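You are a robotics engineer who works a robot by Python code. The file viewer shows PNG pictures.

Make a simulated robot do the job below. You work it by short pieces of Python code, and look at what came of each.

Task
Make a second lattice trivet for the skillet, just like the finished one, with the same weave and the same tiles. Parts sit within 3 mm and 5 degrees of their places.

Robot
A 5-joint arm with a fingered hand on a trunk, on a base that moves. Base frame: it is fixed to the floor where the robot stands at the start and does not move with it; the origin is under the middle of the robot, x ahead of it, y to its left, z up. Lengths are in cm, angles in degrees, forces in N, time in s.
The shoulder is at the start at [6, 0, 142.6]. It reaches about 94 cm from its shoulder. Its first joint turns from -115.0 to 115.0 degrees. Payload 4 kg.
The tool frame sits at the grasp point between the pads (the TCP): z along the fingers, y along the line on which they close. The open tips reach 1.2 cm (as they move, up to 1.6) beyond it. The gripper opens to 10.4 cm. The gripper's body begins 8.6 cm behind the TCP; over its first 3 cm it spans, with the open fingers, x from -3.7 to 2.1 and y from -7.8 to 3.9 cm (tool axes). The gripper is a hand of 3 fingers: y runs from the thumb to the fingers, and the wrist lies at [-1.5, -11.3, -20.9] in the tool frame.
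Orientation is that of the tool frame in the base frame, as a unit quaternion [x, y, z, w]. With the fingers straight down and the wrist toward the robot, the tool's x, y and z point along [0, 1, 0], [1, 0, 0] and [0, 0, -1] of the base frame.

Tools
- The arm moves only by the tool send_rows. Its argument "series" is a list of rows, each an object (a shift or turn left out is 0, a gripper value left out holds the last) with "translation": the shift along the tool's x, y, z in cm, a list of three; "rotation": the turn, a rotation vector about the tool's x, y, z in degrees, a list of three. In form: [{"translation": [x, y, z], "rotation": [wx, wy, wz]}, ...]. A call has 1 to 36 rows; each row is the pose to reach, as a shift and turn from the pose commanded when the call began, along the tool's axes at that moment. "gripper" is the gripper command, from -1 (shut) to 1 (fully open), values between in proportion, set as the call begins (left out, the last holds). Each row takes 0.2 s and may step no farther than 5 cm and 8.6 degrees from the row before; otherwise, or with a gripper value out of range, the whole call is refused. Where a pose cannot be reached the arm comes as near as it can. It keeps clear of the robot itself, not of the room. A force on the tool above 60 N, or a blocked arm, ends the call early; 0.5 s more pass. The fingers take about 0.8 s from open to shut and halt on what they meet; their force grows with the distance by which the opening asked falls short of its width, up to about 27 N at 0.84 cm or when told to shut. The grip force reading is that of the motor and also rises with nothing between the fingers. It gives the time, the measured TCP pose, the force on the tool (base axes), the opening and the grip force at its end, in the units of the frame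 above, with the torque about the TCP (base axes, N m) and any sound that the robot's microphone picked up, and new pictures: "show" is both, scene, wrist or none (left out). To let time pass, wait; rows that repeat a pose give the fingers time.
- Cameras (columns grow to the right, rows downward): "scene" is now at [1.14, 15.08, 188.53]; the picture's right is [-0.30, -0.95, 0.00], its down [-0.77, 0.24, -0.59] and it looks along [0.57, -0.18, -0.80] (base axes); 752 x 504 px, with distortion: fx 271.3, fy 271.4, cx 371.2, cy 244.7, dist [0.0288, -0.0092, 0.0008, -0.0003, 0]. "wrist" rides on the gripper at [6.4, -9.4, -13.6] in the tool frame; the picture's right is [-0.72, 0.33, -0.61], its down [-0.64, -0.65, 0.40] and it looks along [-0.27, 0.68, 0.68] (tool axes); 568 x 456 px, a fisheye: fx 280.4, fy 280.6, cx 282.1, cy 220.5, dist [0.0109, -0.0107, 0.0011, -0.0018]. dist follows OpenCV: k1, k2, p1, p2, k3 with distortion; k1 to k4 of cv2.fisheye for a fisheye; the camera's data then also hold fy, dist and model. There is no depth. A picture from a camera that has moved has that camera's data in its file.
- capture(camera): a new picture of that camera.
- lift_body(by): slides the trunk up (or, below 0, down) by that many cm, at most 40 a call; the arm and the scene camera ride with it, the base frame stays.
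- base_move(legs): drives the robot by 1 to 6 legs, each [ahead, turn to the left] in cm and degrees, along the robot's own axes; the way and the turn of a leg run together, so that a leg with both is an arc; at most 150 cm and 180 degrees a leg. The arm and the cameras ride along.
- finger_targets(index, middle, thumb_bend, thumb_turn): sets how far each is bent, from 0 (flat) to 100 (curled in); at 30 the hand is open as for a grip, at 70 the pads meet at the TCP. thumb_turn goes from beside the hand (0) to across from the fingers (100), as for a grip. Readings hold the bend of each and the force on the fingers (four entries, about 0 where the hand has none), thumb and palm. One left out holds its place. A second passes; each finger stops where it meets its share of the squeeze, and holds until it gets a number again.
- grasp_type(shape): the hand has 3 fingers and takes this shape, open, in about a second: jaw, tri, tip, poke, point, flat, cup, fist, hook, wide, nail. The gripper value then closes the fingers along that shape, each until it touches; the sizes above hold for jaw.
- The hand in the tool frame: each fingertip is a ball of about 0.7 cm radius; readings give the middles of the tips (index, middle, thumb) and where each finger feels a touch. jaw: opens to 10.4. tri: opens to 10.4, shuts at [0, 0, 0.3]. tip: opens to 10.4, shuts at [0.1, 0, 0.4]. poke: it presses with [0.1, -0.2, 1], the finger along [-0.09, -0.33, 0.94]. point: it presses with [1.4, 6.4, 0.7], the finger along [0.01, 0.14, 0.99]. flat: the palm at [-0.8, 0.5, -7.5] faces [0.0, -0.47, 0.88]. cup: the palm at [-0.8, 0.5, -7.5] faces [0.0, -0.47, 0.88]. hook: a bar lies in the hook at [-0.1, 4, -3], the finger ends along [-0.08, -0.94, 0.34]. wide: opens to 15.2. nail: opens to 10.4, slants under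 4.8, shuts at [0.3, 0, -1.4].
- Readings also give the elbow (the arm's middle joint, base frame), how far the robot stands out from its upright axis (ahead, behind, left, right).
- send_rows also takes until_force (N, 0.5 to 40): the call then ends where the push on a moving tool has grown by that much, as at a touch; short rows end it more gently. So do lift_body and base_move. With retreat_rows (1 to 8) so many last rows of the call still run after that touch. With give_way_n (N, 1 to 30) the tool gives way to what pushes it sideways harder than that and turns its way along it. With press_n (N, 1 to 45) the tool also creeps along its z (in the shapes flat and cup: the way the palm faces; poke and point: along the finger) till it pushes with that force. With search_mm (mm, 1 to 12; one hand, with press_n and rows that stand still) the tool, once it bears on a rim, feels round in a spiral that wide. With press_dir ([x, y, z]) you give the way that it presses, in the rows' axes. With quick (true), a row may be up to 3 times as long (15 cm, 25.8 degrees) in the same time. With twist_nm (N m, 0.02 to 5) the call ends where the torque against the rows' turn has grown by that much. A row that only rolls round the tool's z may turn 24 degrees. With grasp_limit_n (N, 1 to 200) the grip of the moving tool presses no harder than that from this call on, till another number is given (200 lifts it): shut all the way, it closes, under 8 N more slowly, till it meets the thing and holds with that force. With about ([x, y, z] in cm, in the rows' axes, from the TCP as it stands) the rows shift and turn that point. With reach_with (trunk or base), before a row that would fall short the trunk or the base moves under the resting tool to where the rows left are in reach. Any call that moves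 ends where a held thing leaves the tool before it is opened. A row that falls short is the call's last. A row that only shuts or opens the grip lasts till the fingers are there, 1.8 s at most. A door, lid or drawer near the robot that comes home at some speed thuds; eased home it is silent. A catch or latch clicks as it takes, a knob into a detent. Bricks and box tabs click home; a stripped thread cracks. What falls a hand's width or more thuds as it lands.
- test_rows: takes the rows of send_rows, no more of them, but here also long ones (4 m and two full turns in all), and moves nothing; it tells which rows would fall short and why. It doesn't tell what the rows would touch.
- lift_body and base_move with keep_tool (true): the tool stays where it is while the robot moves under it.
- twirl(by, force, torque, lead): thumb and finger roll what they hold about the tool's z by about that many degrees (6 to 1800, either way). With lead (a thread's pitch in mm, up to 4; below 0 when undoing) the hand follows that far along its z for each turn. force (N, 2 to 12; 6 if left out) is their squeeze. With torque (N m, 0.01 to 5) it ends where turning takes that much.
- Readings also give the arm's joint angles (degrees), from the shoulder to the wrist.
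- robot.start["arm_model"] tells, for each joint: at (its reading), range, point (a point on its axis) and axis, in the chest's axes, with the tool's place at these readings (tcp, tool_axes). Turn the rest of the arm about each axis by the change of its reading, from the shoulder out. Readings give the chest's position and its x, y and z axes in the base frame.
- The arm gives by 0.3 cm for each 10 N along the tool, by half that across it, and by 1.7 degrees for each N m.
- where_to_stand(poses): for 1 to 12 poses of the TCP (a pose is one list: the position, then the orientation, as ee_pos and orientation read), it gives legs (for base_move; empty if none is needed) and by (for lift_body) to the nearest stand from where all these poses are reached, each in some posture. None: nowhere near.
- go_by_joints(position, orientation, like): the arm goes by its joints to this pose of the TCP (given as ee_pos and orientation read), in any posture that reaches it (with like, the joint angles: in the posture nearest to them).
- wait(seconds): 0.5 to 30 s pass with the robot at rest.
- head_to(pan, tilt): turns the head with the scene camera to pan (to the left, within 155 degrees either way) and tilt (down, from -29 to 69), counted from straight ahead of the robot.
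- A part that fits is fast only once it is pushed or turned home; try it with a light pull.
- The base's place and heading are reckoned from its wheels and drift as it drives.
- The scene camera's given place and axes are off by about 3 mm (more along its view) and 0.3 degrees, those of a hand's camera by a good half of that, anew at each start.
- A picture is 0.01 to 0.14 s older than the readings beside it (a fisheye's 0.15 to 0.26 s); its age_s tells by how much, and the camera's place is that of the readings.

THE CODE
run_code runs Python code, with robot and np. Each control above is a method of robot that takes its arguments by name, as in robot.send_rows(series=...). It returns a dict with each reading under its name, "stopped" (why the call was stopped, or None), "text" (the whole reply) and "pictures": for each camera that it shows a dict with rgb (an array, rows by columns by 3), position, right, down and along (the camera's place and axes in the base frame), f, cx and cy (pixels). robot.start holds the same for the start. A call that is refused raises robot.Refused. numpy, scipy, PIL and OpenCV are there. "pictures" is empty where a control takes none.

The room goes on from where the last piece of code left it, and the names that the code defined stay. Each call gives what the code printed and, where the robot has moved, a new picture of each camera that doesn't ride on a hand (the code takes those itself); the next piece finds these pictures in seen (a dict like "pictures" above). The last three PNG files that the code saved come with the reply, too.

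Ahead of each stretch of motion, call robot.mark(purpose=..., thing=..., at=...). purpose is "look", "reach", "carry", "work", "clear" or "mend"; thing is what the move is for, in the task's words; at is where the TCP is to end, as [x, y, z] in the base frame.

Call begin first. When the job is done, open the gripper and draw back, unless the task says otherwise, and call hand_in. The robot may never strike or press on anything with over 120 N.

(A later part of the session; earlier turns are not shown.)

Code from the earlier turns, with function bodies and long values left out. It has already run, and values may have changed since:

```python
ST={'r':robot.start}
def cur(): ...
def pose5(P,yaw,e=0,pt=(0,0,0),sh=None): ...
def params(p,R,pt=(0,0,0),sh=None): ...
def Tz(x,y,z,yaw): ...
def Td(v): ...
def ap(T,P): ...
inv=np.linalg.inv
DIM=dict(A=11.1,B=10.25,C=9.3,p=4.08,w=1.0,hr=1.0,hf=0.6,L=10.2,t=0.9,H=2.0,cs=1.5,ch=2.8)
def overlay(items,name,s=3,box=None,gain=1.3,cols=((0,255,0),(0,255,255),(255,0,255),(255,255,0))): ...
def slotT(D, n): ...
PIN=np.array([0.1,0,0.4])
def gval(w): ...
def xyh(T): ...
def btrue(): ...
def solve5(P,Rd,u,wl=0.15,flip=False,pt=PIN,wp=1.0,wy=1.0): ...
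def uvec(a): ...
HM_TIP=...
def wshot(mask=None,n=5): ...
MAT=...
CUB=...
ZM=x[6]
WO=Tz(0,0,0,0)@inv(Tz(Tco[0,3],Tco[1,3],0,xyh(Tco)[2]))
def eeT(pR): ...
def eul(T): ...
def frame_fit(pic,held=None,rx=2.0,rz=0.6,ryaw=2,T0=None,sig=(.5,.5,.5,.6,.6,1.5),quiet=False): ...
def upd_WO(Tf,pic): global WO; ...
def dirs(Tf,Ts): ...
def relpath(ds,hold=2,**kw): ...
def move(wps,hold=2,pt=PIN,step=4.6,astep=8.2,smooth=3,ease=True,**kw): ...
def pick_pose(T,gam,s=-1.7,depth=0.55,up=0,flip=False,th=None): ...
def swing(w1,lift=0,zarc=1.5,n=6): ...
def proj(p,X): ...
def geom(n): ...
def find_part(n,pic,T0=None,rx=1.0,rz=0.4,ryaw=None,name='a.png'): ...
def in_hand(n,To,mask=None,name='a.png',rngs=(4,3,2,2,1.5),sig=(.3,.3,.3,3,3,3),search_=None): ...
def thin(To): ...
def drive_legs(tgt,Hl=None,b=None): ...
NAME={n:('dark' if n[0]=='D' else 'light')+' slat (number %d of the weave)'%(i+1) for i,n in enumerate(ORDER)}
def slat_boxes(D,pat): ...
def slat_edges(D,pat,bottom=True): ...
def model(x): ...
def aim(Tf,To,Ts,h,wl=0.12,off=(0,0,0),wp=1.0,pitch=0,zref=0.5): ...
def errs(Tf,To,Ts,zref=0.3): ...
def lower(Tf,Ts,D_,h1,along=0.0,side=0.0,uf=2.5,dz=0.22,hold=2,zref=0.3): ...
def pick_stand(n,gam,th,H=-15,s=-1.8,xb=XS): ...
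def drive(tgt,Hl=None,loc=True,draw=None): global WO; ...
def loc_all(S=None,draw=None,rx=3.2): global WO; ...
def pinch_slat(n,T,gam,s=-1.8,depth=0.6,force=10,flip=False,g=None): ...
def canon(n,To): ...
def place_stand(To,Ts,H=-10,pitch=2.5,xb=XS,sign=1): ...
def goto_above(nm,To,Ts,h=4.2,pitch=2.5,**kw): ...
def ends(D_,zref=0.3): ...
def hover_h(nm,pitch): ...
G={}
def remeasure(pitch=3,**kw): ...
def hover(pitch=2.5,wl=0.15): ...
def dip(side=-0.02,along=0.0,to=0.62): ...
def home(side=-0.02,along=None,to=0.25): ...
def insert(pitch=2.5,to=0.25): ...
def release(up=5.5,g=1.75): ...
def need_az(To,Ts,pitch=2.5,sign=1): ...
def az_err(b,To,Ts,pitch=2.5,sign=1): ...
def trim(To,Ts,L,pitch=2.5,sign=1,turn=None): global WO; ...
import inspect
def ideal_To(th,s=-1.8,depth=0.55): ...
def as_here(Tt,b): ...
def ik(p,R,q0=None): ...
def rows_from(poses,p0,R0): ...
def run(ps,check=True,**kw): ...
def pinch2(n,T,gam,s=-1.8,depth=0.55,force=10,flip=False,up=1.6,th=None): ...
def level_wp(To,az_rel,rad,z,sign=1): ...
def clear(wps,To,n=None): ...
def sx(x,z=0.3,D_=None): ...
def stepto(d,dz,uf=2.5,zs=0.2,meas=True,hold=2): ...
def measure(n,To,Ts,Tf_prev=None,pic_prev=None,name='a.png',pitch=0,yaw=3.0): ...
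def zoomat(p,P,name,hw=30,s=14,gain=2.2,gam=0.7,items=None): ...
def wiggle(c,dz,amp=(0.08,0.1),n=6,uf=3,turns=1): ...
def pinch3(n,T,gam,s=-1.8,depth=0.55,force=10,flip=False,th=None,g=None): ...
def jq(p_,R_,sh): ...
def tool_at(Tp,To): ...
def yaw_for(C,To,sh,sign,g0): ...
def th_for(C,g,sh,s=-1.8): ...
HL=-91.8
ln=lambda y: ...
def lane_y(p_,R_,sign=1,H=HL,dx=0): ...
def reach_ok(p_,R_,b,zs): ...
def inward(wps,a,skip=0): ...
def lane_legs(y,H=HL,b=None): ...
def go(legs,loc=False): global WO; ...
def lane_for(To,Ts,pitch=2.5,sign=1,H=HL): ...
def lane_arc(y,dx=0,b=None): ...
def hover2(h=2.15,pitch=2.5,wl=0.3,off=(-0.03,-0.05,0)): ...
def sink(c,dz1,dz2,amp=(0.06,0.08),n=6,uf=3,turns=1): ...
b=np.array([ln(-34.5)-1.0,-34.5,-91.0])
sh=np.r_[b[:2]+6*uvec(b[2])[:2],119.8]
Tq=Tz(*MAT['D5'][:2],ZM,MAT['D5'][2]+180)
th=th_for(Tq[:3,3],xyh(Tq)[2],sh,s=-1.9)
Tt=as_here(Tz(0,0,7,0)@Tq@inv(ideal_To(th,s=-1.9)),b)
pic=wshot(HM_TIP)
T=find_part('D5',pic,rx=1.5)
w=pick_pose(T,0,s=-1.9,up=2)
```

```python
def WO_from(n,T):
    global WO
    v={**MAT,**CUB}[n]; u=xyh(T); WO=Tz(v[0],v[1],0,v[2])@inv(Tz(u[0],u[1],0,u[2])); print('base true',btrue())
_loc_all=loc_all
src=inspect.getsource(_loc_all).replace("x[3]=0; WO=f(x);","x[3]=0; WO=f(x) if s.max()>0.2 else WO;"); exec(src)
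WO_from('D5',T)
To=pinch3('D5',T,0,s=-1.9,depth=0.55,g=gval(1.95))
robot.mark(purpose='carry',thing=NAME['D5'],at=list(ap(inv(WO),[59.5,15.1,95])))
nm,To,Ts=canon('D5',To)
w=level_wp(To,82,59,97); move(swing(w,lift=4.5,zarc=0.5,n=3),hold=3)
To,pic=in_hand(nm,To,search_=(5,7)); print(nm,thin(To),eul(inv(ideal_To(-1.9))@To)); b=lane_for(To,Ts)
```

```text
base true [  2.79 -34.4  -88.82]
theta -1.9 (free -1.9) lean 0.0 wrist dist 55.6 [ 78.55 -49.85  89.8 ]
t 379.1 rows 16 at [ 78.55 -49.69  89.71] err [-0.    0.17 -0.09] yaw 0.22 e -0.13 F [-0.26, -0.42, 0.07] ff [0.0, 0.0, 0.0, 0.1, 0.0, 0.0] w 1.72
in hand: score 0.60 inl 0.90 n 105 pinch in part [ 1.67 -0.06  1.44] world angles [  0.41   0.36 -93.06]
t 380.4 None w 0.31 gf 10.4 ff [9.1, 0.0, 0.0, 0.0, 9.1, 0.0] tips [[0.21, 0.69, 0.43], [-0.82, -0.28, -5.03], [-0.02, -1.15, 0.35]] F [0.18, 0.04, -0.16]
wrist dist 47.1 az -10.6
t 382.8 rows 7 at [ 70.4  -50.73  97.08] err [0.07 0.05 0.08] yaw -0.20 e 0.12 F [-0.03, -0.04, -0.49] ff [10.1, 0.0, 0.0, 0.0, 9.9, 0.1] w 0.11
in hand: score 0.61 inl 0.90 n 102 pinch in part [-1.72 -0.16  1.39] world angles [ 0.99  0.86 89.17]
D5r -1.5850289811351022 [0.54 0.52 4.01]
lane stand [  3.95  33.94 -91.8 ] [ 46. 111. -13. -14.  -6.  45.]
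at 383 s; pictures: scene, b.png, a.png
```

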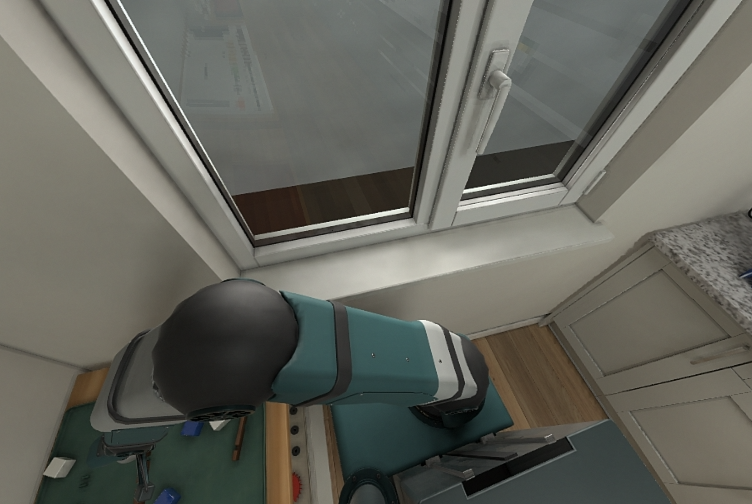

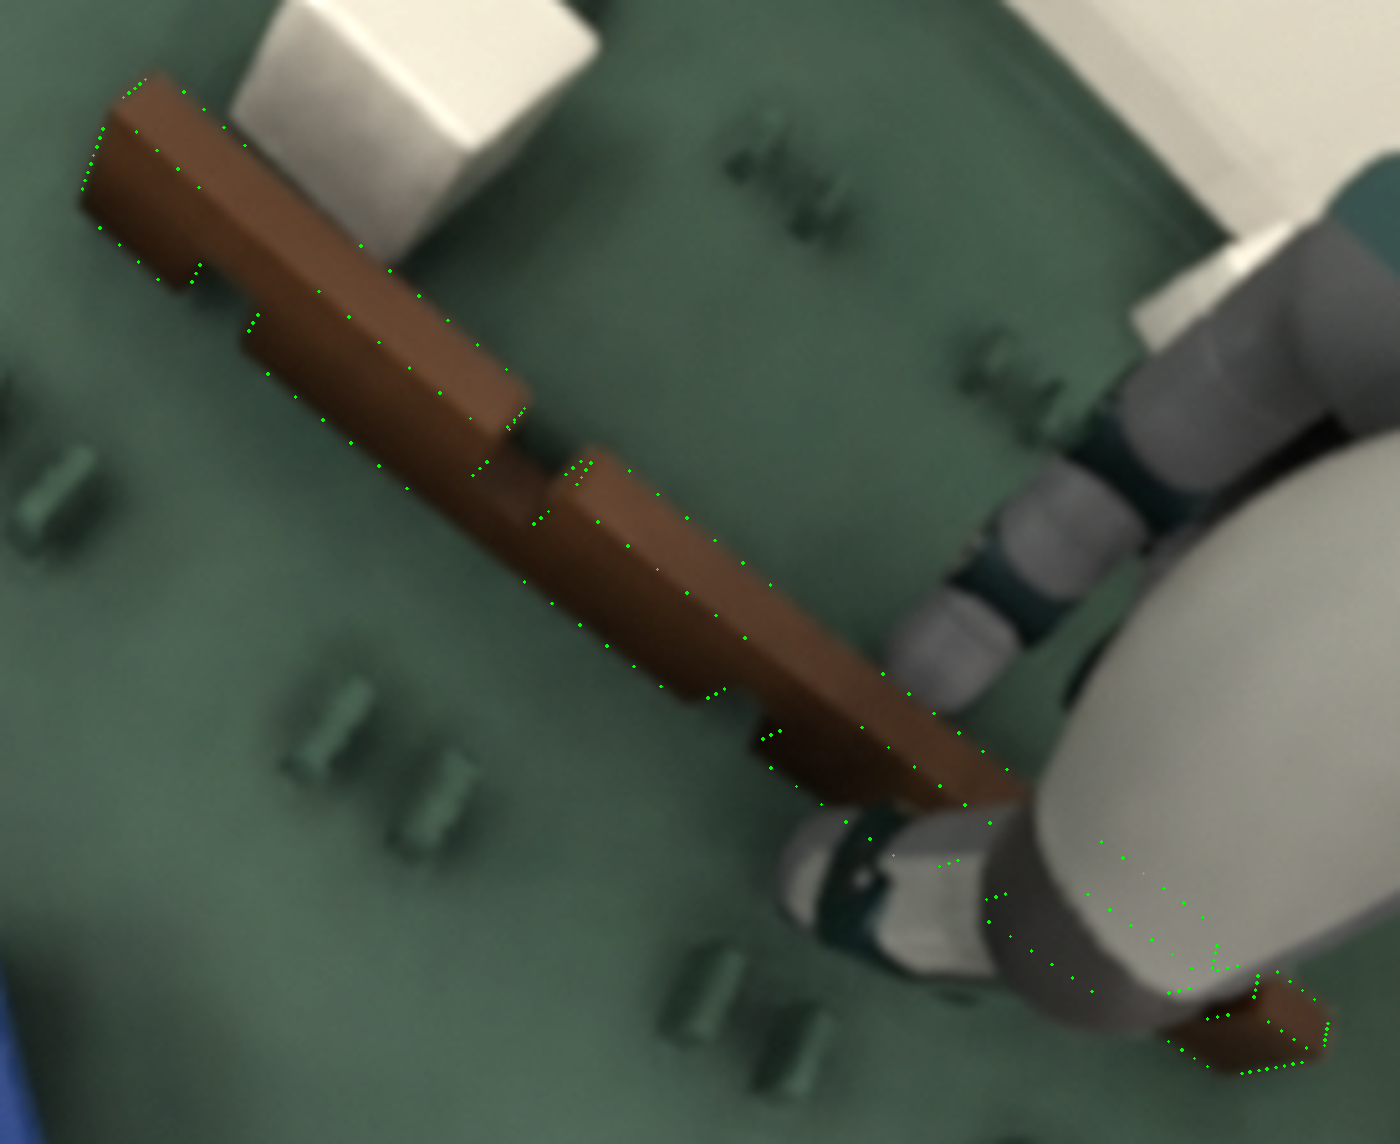

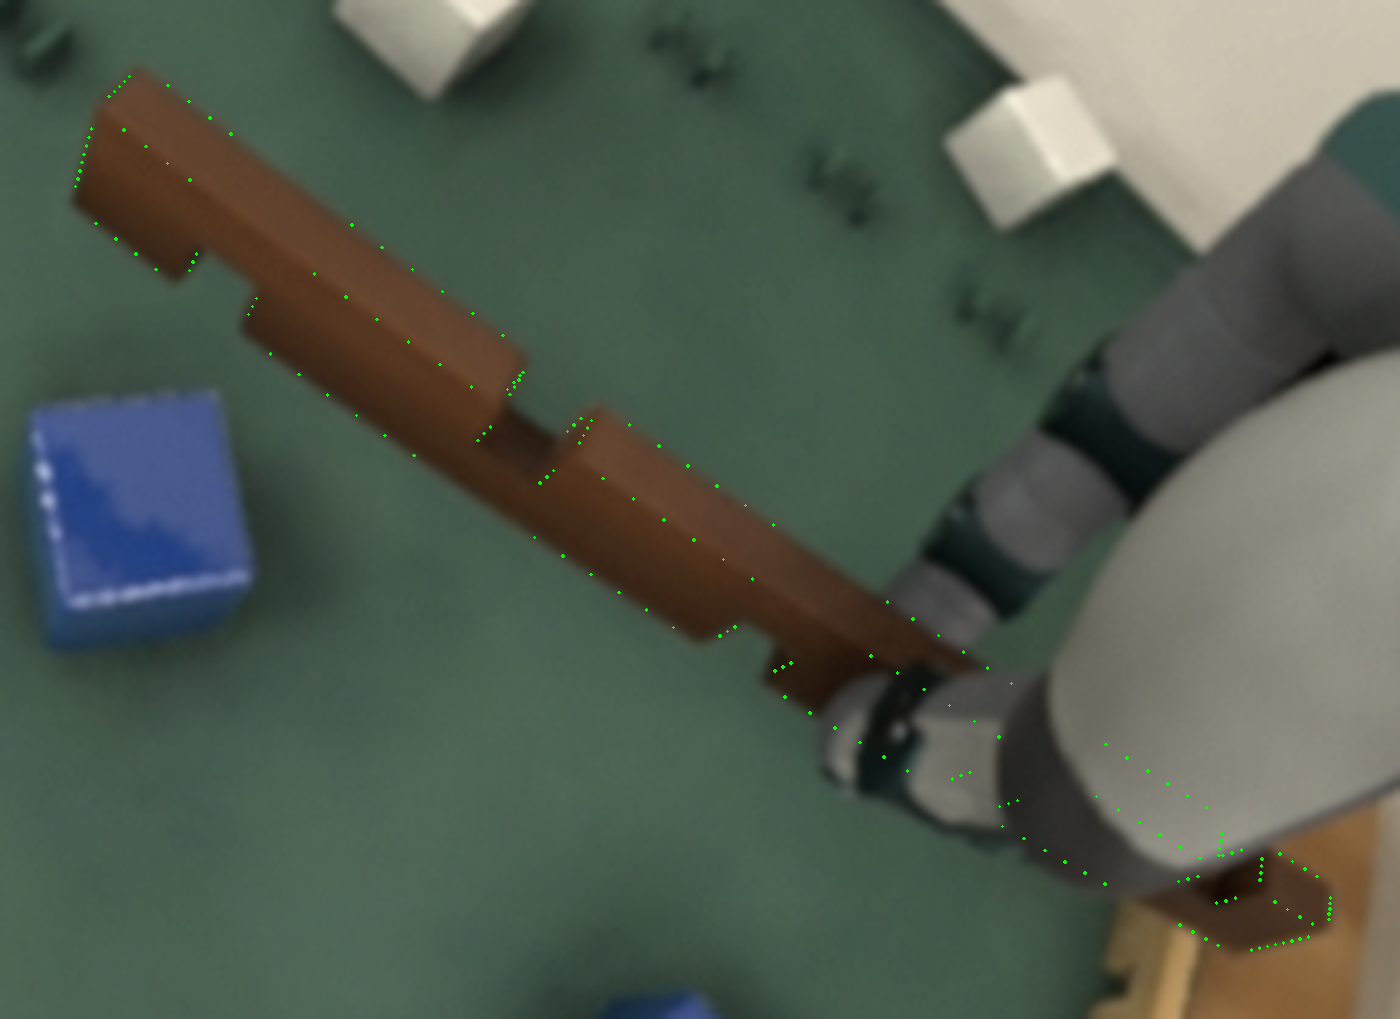

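```python
go(lane_arc(33.0,-0.8),loc=True)
To,pic=in_hand(nm,To,search_=(3,7),name=None); print(nm,thin(To),eul(inv(ideal_To(-1.9))@To))
Tf,mf=frame_fit(pic,(To,geom(nm)[1]),rx=2.6,rz=0.3,ryaw=3); overlay(mf,'a.png',gain=1.2); upd_WO(Tf,pic)
print('az err',az_err(btrue(),To,Ts,2.5)); w=aim(Tf,To,Ts,3.2,pitch=2.5,wl=0.5)
```

```text
arc [-67.39  -2.95] [  3.12  33.   -91.76]
legs [[-67.4, -2.9]] stopped None plan [  3.12  33.   -91.76] odo [  2.98  33.21 -92.22]
loc score 0.31 inl 0.72 base true [  2.71  33.78 -92.01]
in hand: score 0.60 inl 0.90 n 106 pinch in part [-1.68 -0.13  1.37] world angles [ 0.54 -0.54 78.57]
D5r -2.6434582742911874 [ 0.11 -0.81 -3.33]
frame: score 0.82 inl 0.86 n 484 odo [63.27 13.6  89.3 ] [ 0.71  0.27 -4.91]
base true [  3.06  33.94 -92.09] frame z 89.30
az err -6.475162807063924
aim: lean 3.19 pitch 3.69 yaw -0.29, wrist dist 47.2
at 387 s; pictures: scene, a.png
```

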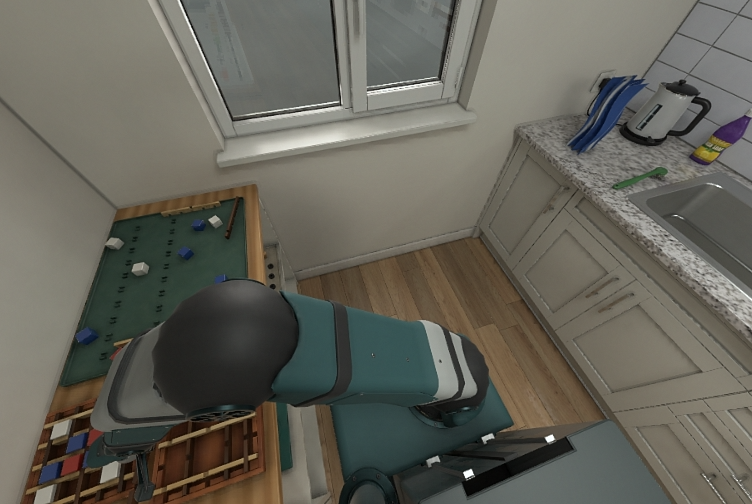

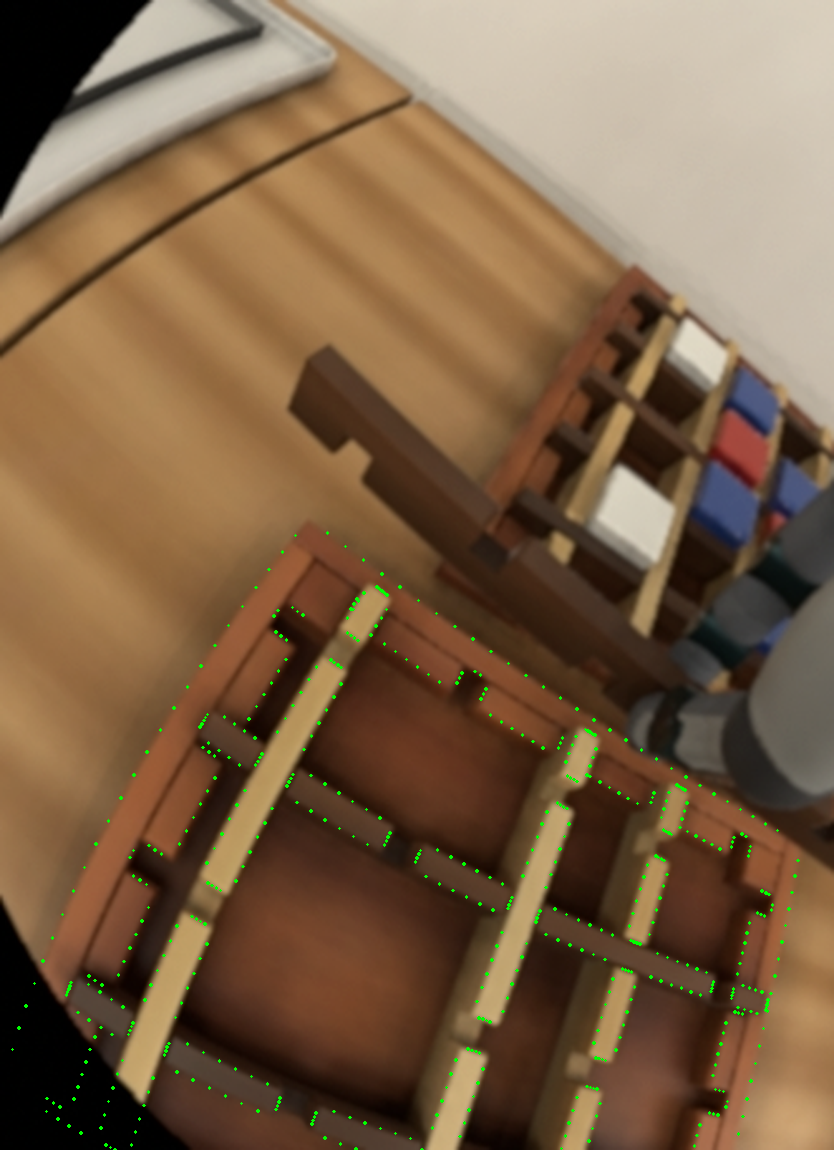

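```python
go([[3.0,0]])
To,pic=in_hand(nm,To,search_=(3,8),name=None); print(nm,thin(To),eul(inv(ideal_To(-1.9))@To))
Tf,mf=frame_fit(pic,(To,geom(nm)[1]),rx=1.6,rz=0.3,ryaw=2); upd_WO(Tf,pic)
print('az err',az_err(btrue(),To,Ts,2.5))
def aim2(Tf,To,Ts,h,pitch=2.5,wl=0.5,wy=0.7,xref=9.3,off=(-0.02,-0.04)):
    """as aim, but a yaw error may stay; the point xref of the slat is put on the line"""
    zref=.5; Tsl=eeT(cur())@Tf@Ts; Td_=Tsl@Tz(off[0],off[1],h+zref,0)@Td([0,0,0,0,pitch,0]); Tt=Td_@inv(To@Tz(0,0,zref,0)); pt=ap(To,[0,0,zref]); P=Td_[:3,3].copy()
    for _ in range(3):
        yaw,e,er,d=solve5(P,Tt[:3,:3],Td_[:3,0],wl=wl,pt=pt,wp=1,wy=wy); p,R=pose5(P,yaw,e,pt)
        P=P+Tsl[:3,1]*(off[1]-ap(inv(Tsl)@eeT((p,R))@To,[xref,0,.3])[1])
    p,R=pose5(P,yaw,e,pt); print('aim: lean %.2f pitch %.2f yaw %.2f, wrist dist %.1f'%(er[0],pitch+er[1],er[2],d)); return (p+R@PIN,yaw,e)
w=aim2(Tf,To,Ts,3.0)
```

```text
legs [[3.0, 0.0]] stopped None plan [  2.95  30.94 -92.09] odo [  3.19  31.37 -92.19]
in hand: score 0.57 inl 0.87 n 108 pinch in part [-1.83 -0.06  1.46] world angles [ 1.09  1.39 78.78]
D5r -0.7308510659367079 [ 0.66  1.11 -3.04]
frame: score 0.82 inl 0.85 n 488 odo [63.28 13.74 89.22] [ 0.66  0.25 -4.93]
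base true [  3.18  31.22 -92.17] frame z 89.22
az err -6.370238064653336
aim: lean 1.06 pitch 4.42 yaw -2.89, wrist dist 45.4
at 388 s; pictures: scene
```

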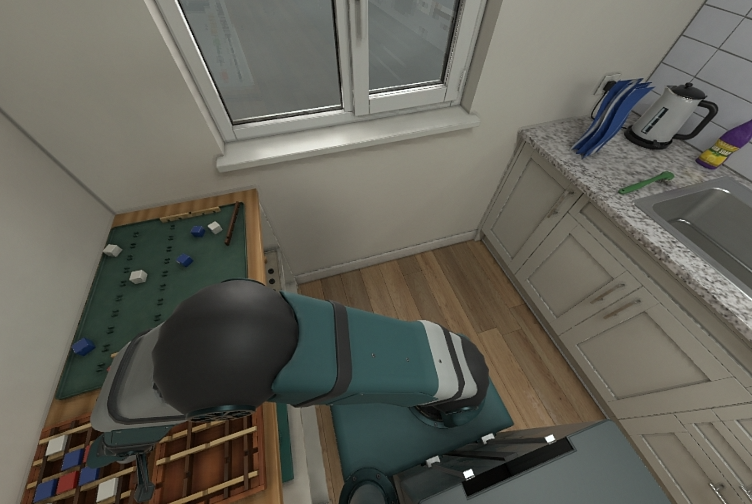

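```python
w=aim2(Tf,To,Ts,2.9,wy=0.6); robot.mark(purpose='carry',thing=NAME[nm],at=list(w[0])); move([w],hold=3,step=2.5)
To,Tf,pic,D_=measure(nm,To,Ts,pitch=3,yaw=8); G.update(nm=nm,To=To,Tf=Tf,pic=pic,D=D_,Ts=Ts); print(eul(inv(ideal_To(-1.9))@To),eul(D_)); w=aim2(Tf,To,Ts,2.2,wy=0.6)
```

```text
aim: lean 0.87 pitch 4.12 yaw -3.34, wrist dist 45.2
t 389.7 rows 5 at [70.76 11.26 93.67] err [ 0.15 -0.01  0.01] yaw 0.03 e -0.25 F [-0.56, 0.24, -0.2] ff [9.6, 0.0, 0.0, 0.0, 9.6, 0.0] w 0.09
in hand: score 0.50 inl 0.82 n 101 pinch in part [-1.76 -0.11  1.43] world angles [ 0.65  2.88 82.12]
frame: score 0.78 inl 0.77 n 411 odo [63.44 13.8  89.16] [ 0.68  0.35 -5.04]
base true [  2.99  31.05 -92.06] frame z 89.16
slat vs slot: along -0.171 | +end side 0.096 up 2.47 | -end side 1.046 up 3.64 | lean 0.1
[-0.12  0.26 -2.53] [ 0.09  3.43 -2.8 ]
aim: lean 0.56 pitch 3.54 yaw -2.10, wrist dist 45.9
at 390 s; pictures: scene, a.png
```

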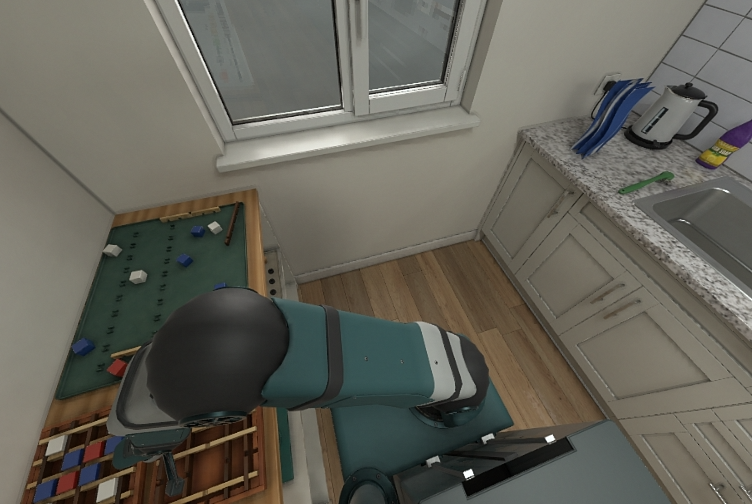

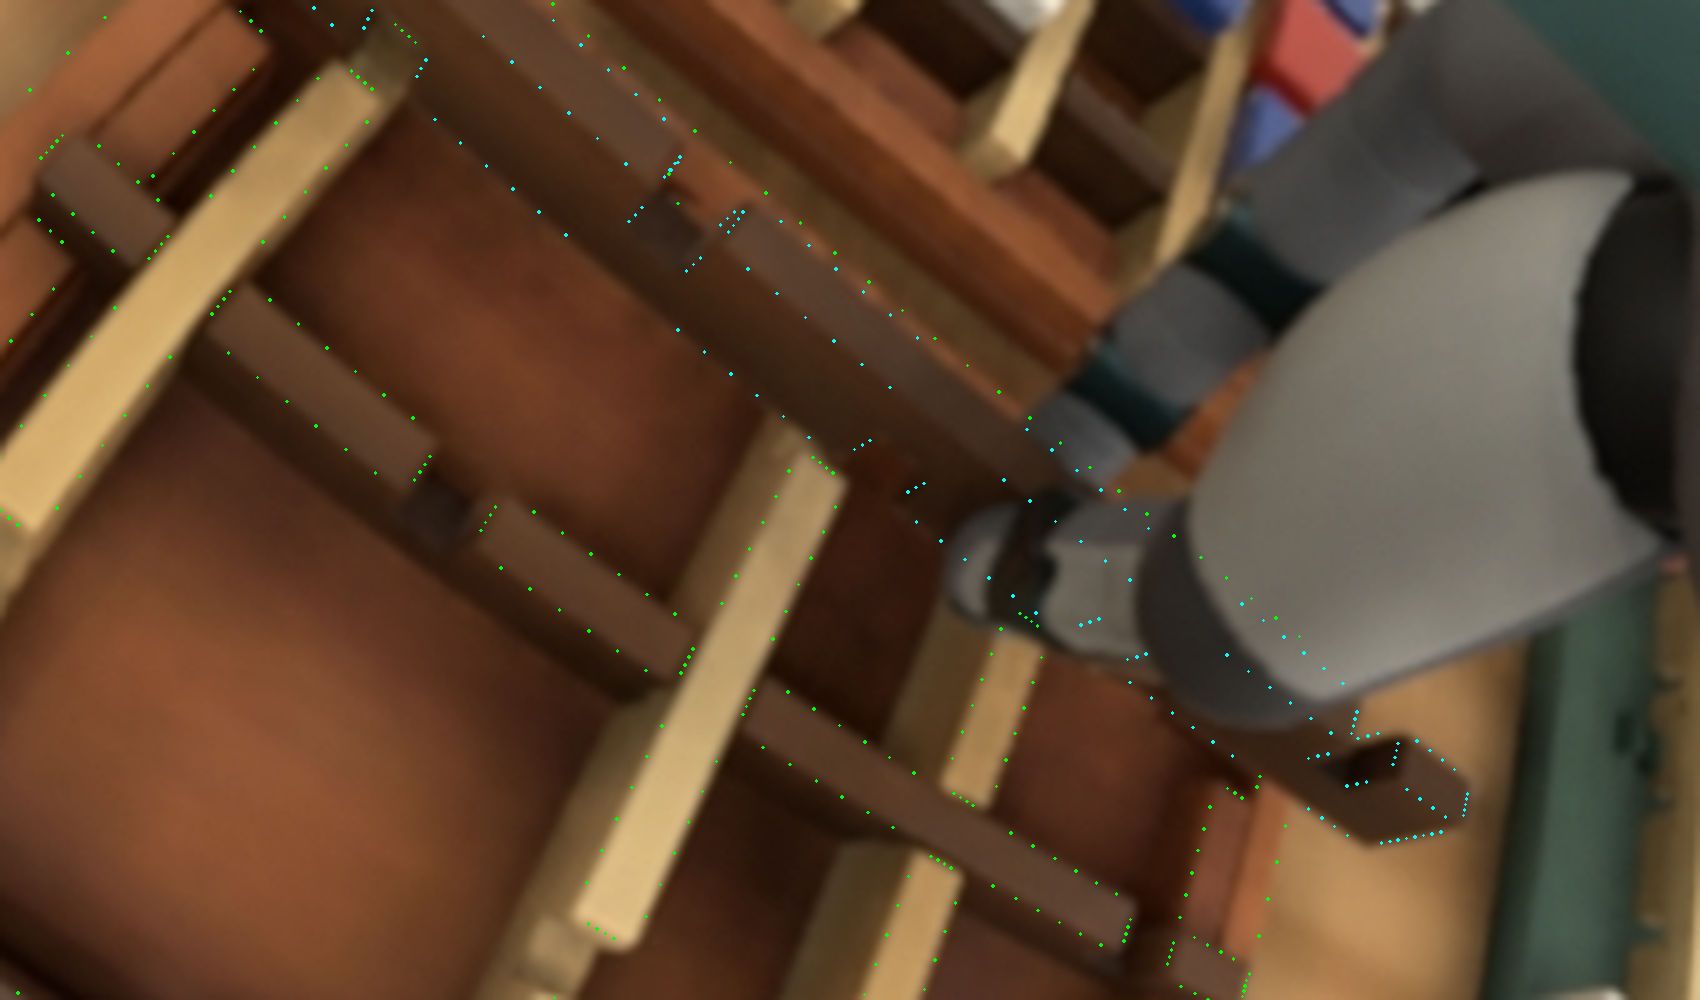

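```python
exec(inspect.getsource(measure).replace("5,(60,175,400,375),1.3","4,BOX,1.3")); BOX=(70,110,400,370)
w=aim2(Tf,To,Ts,2.3,wy=0.65,off=(0.0,-0.04)); move([w],hold=3,step=0.6,astep=2,until_force=2.5); remeasure(yaw=4.5); print(eul(G['D']),[np.round(sx(x),2) for x in (9.76,8.02,0,-4.01)])
```

```text
aim: lean 0.62 pitch 3.63 yaw -1.94, wrist dist 46.0
t 391.5 rows 5 at [71.04 11.37 92.82] err [-0.06 -0.01 -0.1 ] yaw -0.03 e 0.42 F [0.03, 0.22, 0.24] ff [10.4, 0.0, 0.0, 0.1, 10.4, 0.1] w 0.08
in hand: score 0.52 inl 0.77 n 96 pinch in part [-1.72 -0.12  1.37] world angles [ 0.68  3.12 83.86]
frame: score 0.78 inl 0.80 n 393 odo [63.4  13.76 89.23] [ 0.56  0.23 -5.08]
slat vs slot: along -0.032 | +end side 0.131 up 1.55 | -end side 0.491 up 2.80 | lean 0.5
[ 0.45  3.66 -1.06] [array([0.13, 1.55]), array([0.16, 1.66]), array([0.31, 2.17]), array([0.39, 2.43])]
at 392 s; pictures: scene, a.png
```

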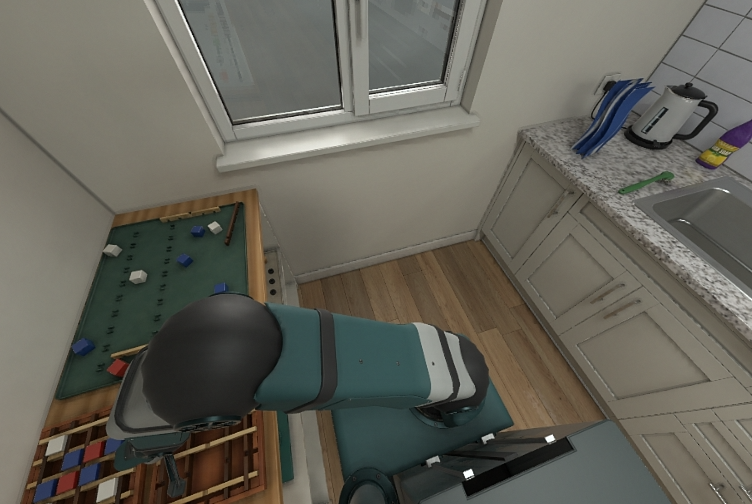

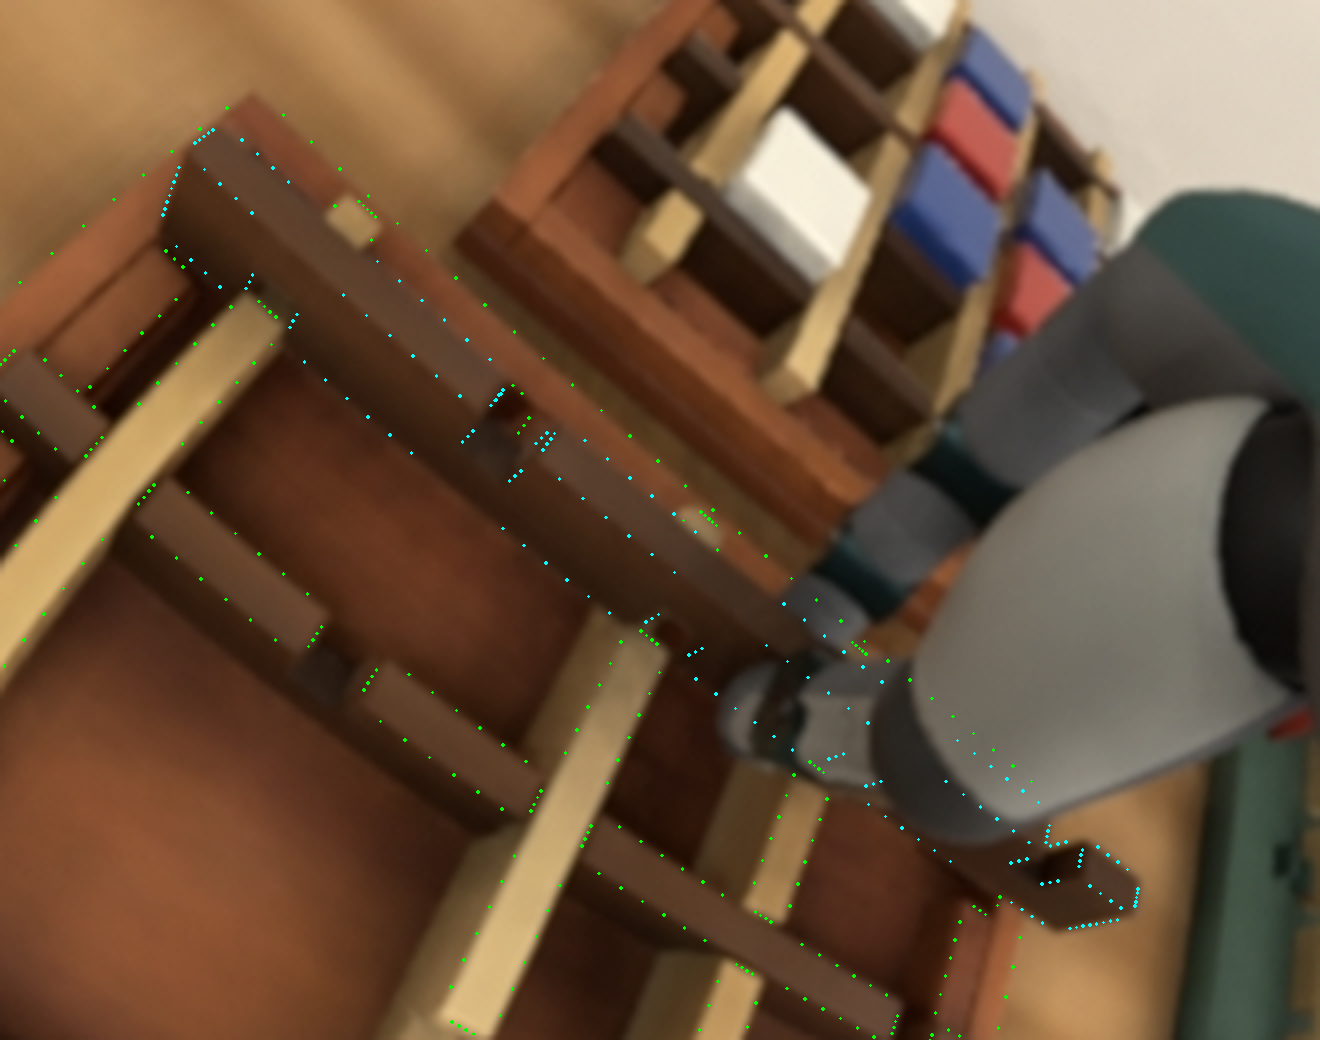

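```python
sink((-0.01,-0.19),0.35,0.55,n=6);
```

```text
t 393.7 moved [ 0.18 -0.04 -0.86] z 91.96 F [0.18, 0.06, -0.09] ff [10.5, 0.0, 0.0, 0.0, 10.4, 0.0] w 0.08
in hand: score 0.52 inl 0.83 n 96 pinch in part [-1.74 -0.11  1.38] world angles [ 1.19  2.51 83.54]
frame: score 0.79 inl 0.80 n 401 odo [63.44 13.79 89.28] [ 0.56  0.25 -5.06]
slat vs slot: along -0.066 | +end side -0.097 up 0.73 | -end side 0.391 up 1.79 | lean 1.0
[array([-0.1 ,  0.73]), array([0.05, 1.04]), array([0.25, 1.48]), array([0.35, 1.69])]
at 394 s; pictures: scene, a.png
```

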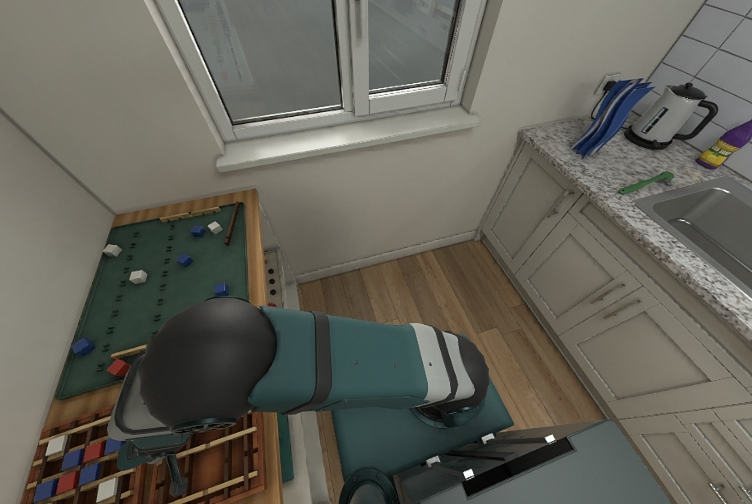

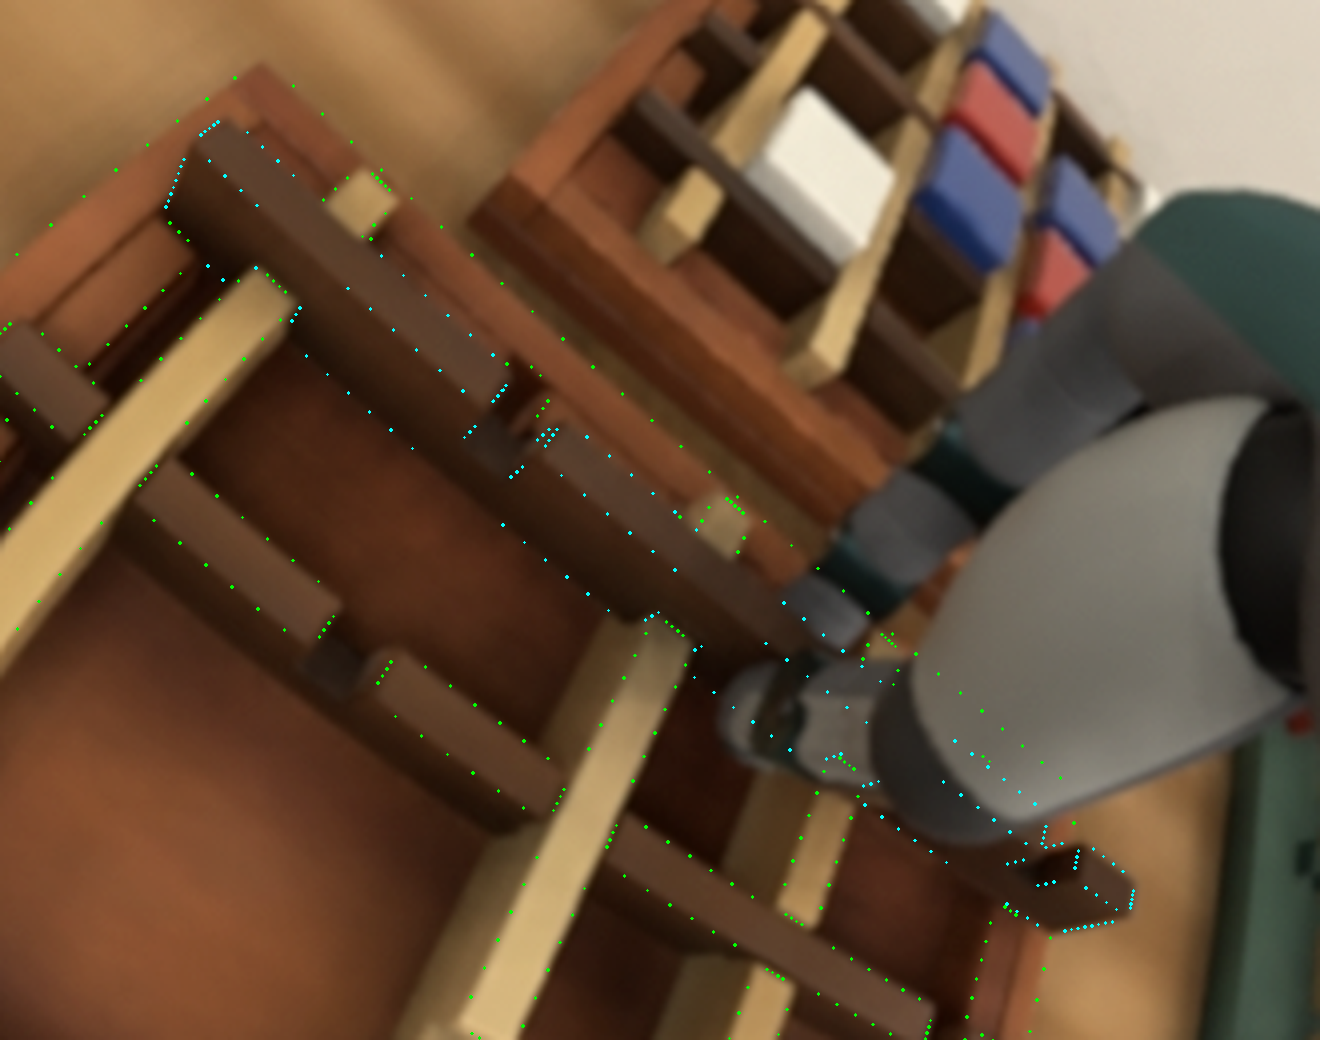

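```python
Rs=dirs(G['Tf'],G['Ts'])
def swing_sink(c,dz,amp=(0.04,0.06),n=6,uf=3):
    Rs=dirs(G['Tf'],G['Ts']); pts=[[c[0]*.5,c[1]*.5,0],[c[0],c[1],-0.03]]
    for i in range(1,n+1):
        a=2*np.pi*(i-1)/(n-1); q=0 if i==n else 1
        pts.append([c[0]-q*amp[0]*np.cos(a),c[1]-q*amp[1]*np.sin(a),-dz*i/n])
    r=relpath([Rs@np.array(v) for v in pts],until_force=uf,hold=2); remeasure(); print([np.round(sx(x),2) for x in (9.76,8.02,4.01,0,-4.01,-8.02)]); return r
swing_sink((0.04,-0.26),0.68);
```

```text
t 395.9 moved [ 0.13  0.01 -0.65] z 91.31 F [-0.06, -0.58, -0.41] ff [10.5, 0.1, 0.0, 0.0, 10.5, 0.1] w 0.08
in hand: score 0.50 inl 0.89 n 94 pinch in part [-1.73 -0.11  1.38] world angles [ 1.74  3.38 85.05]
frame: score 0.80 inl 0.78 n 393 odo [63.29 13.7  89.21] [ 0.55  0.24 -4.92]
slat vs slot: along -0.006 | +end side -0.078 up -0.01 | -end side -0.059 up 1.33 | lean 1.6
[array([-0.08, -0.01]), array([-0.08,  0.11]), array([-0.07,  0.38]), array([-0.07,  0.66]), array([-0.06,  0.93]), array([-0.06,  1.21])]
at 396 s; pictures: scene, a.png
```

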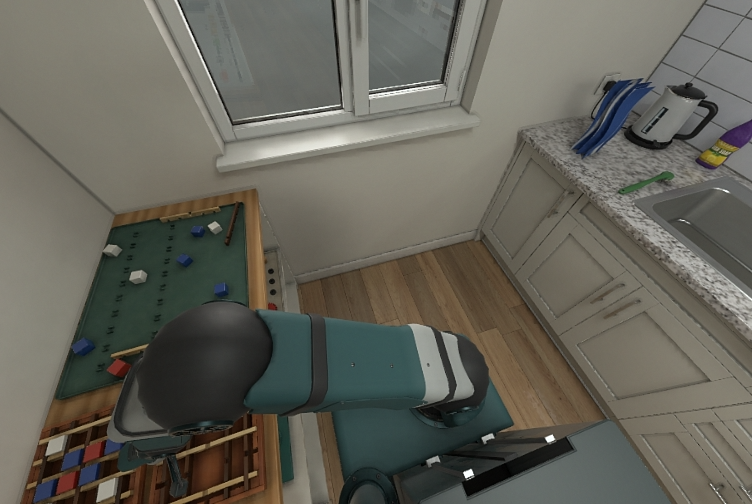

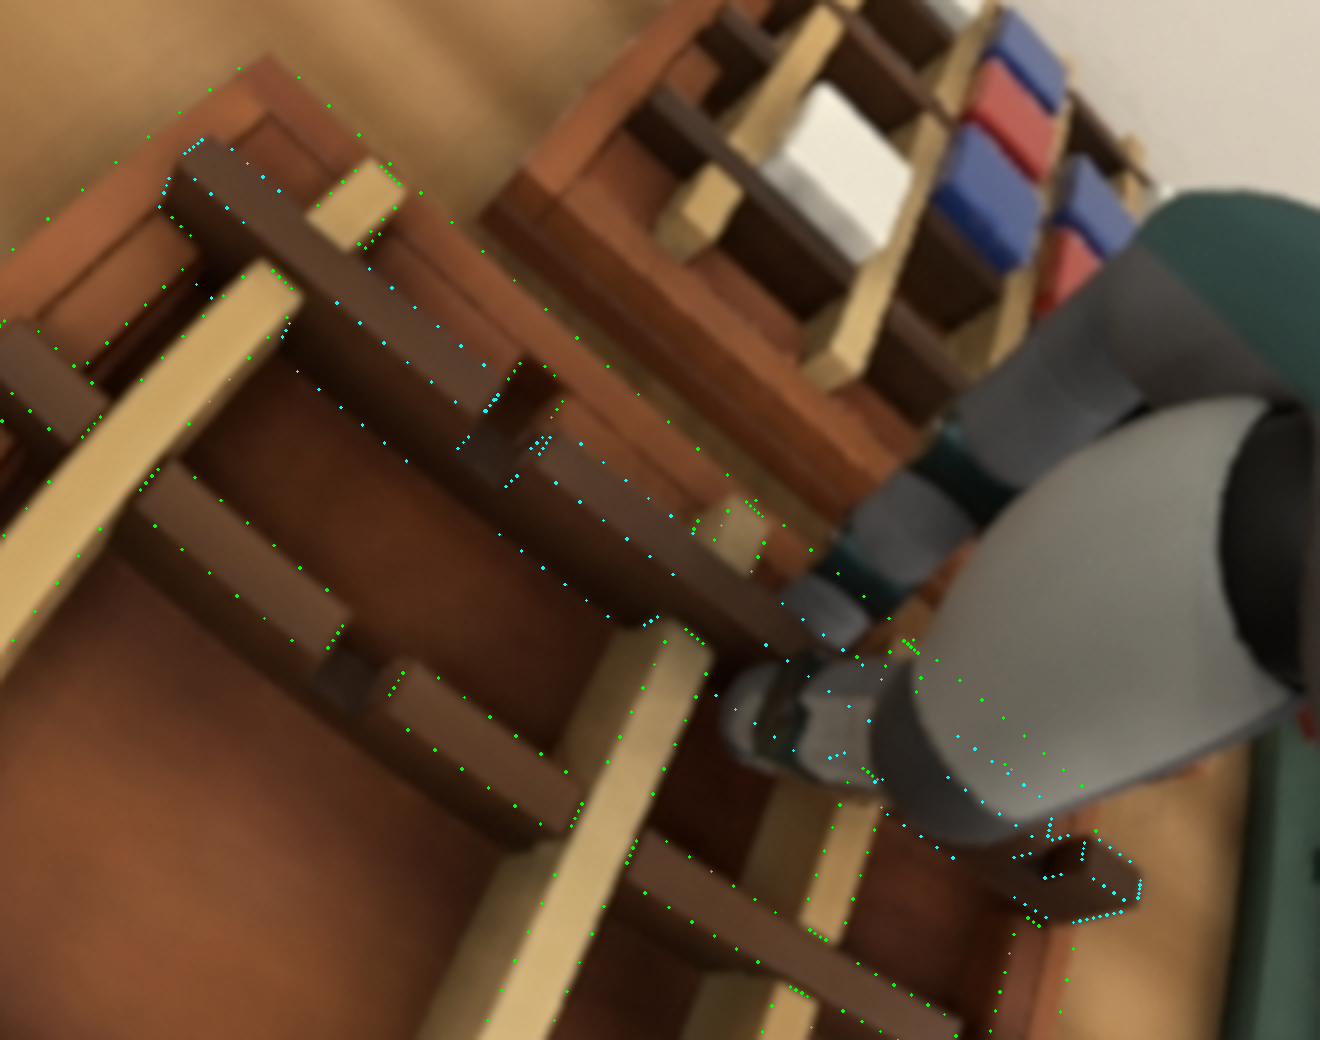

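```python
wiggle((0.02,-0.01),0.3,amp=(0.03,0.04),n=4); e_=ends(G['D'])
```

```text
t 397.9 moved [-0.01  0.09 -0.26] z 91.05 F [0.87, -1.05, 0.3] ff [11.3, 0.0, 0.0, 0.1, 9.6, 0.0] w 0.08
in hand: score 0.53 inl 0.95 n 93 pinch in part [-1.71 -0.1   1.37] world angles [ 1.47  1.71 85.35]
frame: score 0.80 inl 0.78 n 389 odo [63.28 13.8  89.28] [ 0.48  0.33 -4.91]
slat vs slot: along -0.001 | +end side -0.051 up 0.00 | -end side -0.116 up 0.78 | lean 1.1
[array([-0.05,  0.  ]), array([-0.07,  0.23]), array([-0.1 ,  0.55]), array([-0.11,  0.71])]
at 398 s; pictures: scene, a.png
```

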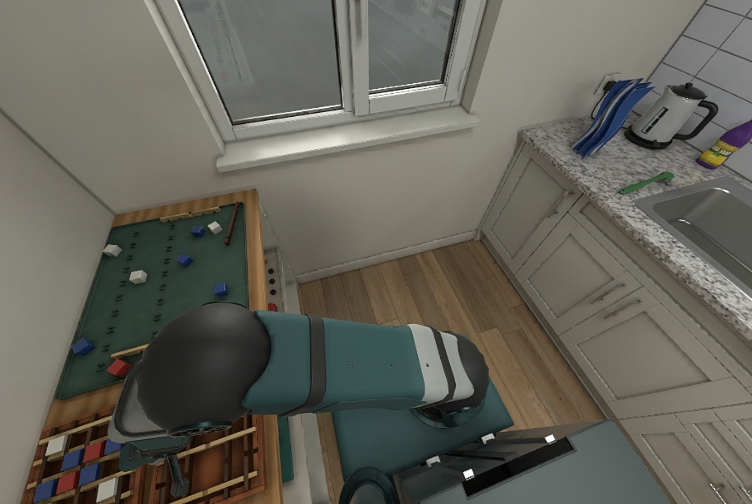

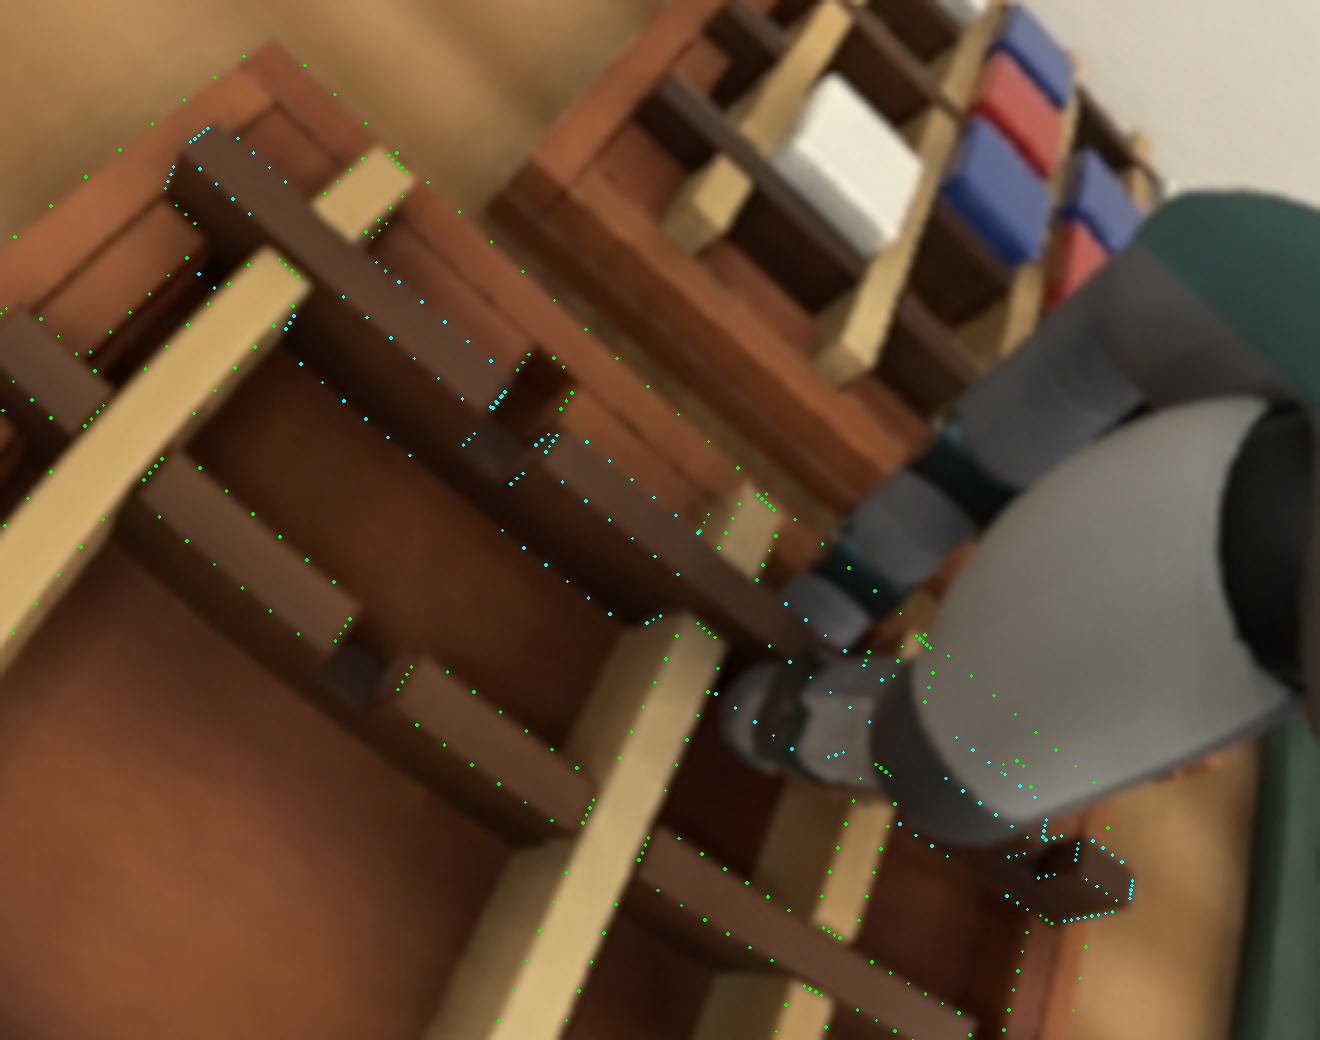

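```python
release(g=1.45)
```

```text
base true [  3.19  31.17 -92.19] frame z 89.28
t 399.2 None w 2.03 gf 0.0 ff [0.6, 0.1, 0.1, 0.0, 0.0, 0.1] tips [[0.01, 1.75, 0.24], [-0.87, -0.5, -4.84], [-0.03, -1.48, 0.29]] F [0.26, -0.46, 0.87]
t 400.5 rows 4 at [71.23 11.52 96.52] err [-0.11  0.08 -0.03] yaw 0.07 e -0.00 F [0.2, -0.7, -0.2] ff [0.1, 0.0, 0.0, 0.1, 0.0, 0.1] w 1.39
frame: score 0.83 inl 0.80 n 499 odo [63.26 13.79 89.41] [ 0.42  0.02 -4.82]
base true [  3.23  31.25 -92.28] frame z 89.41
seated inl 0.90 slat vs slot: along -0.001 | +end side -0.044 up 0.02 | -end side -0.108 up -0.06 | lean -1.9
at 401 s; pictures: scene, c.png
```

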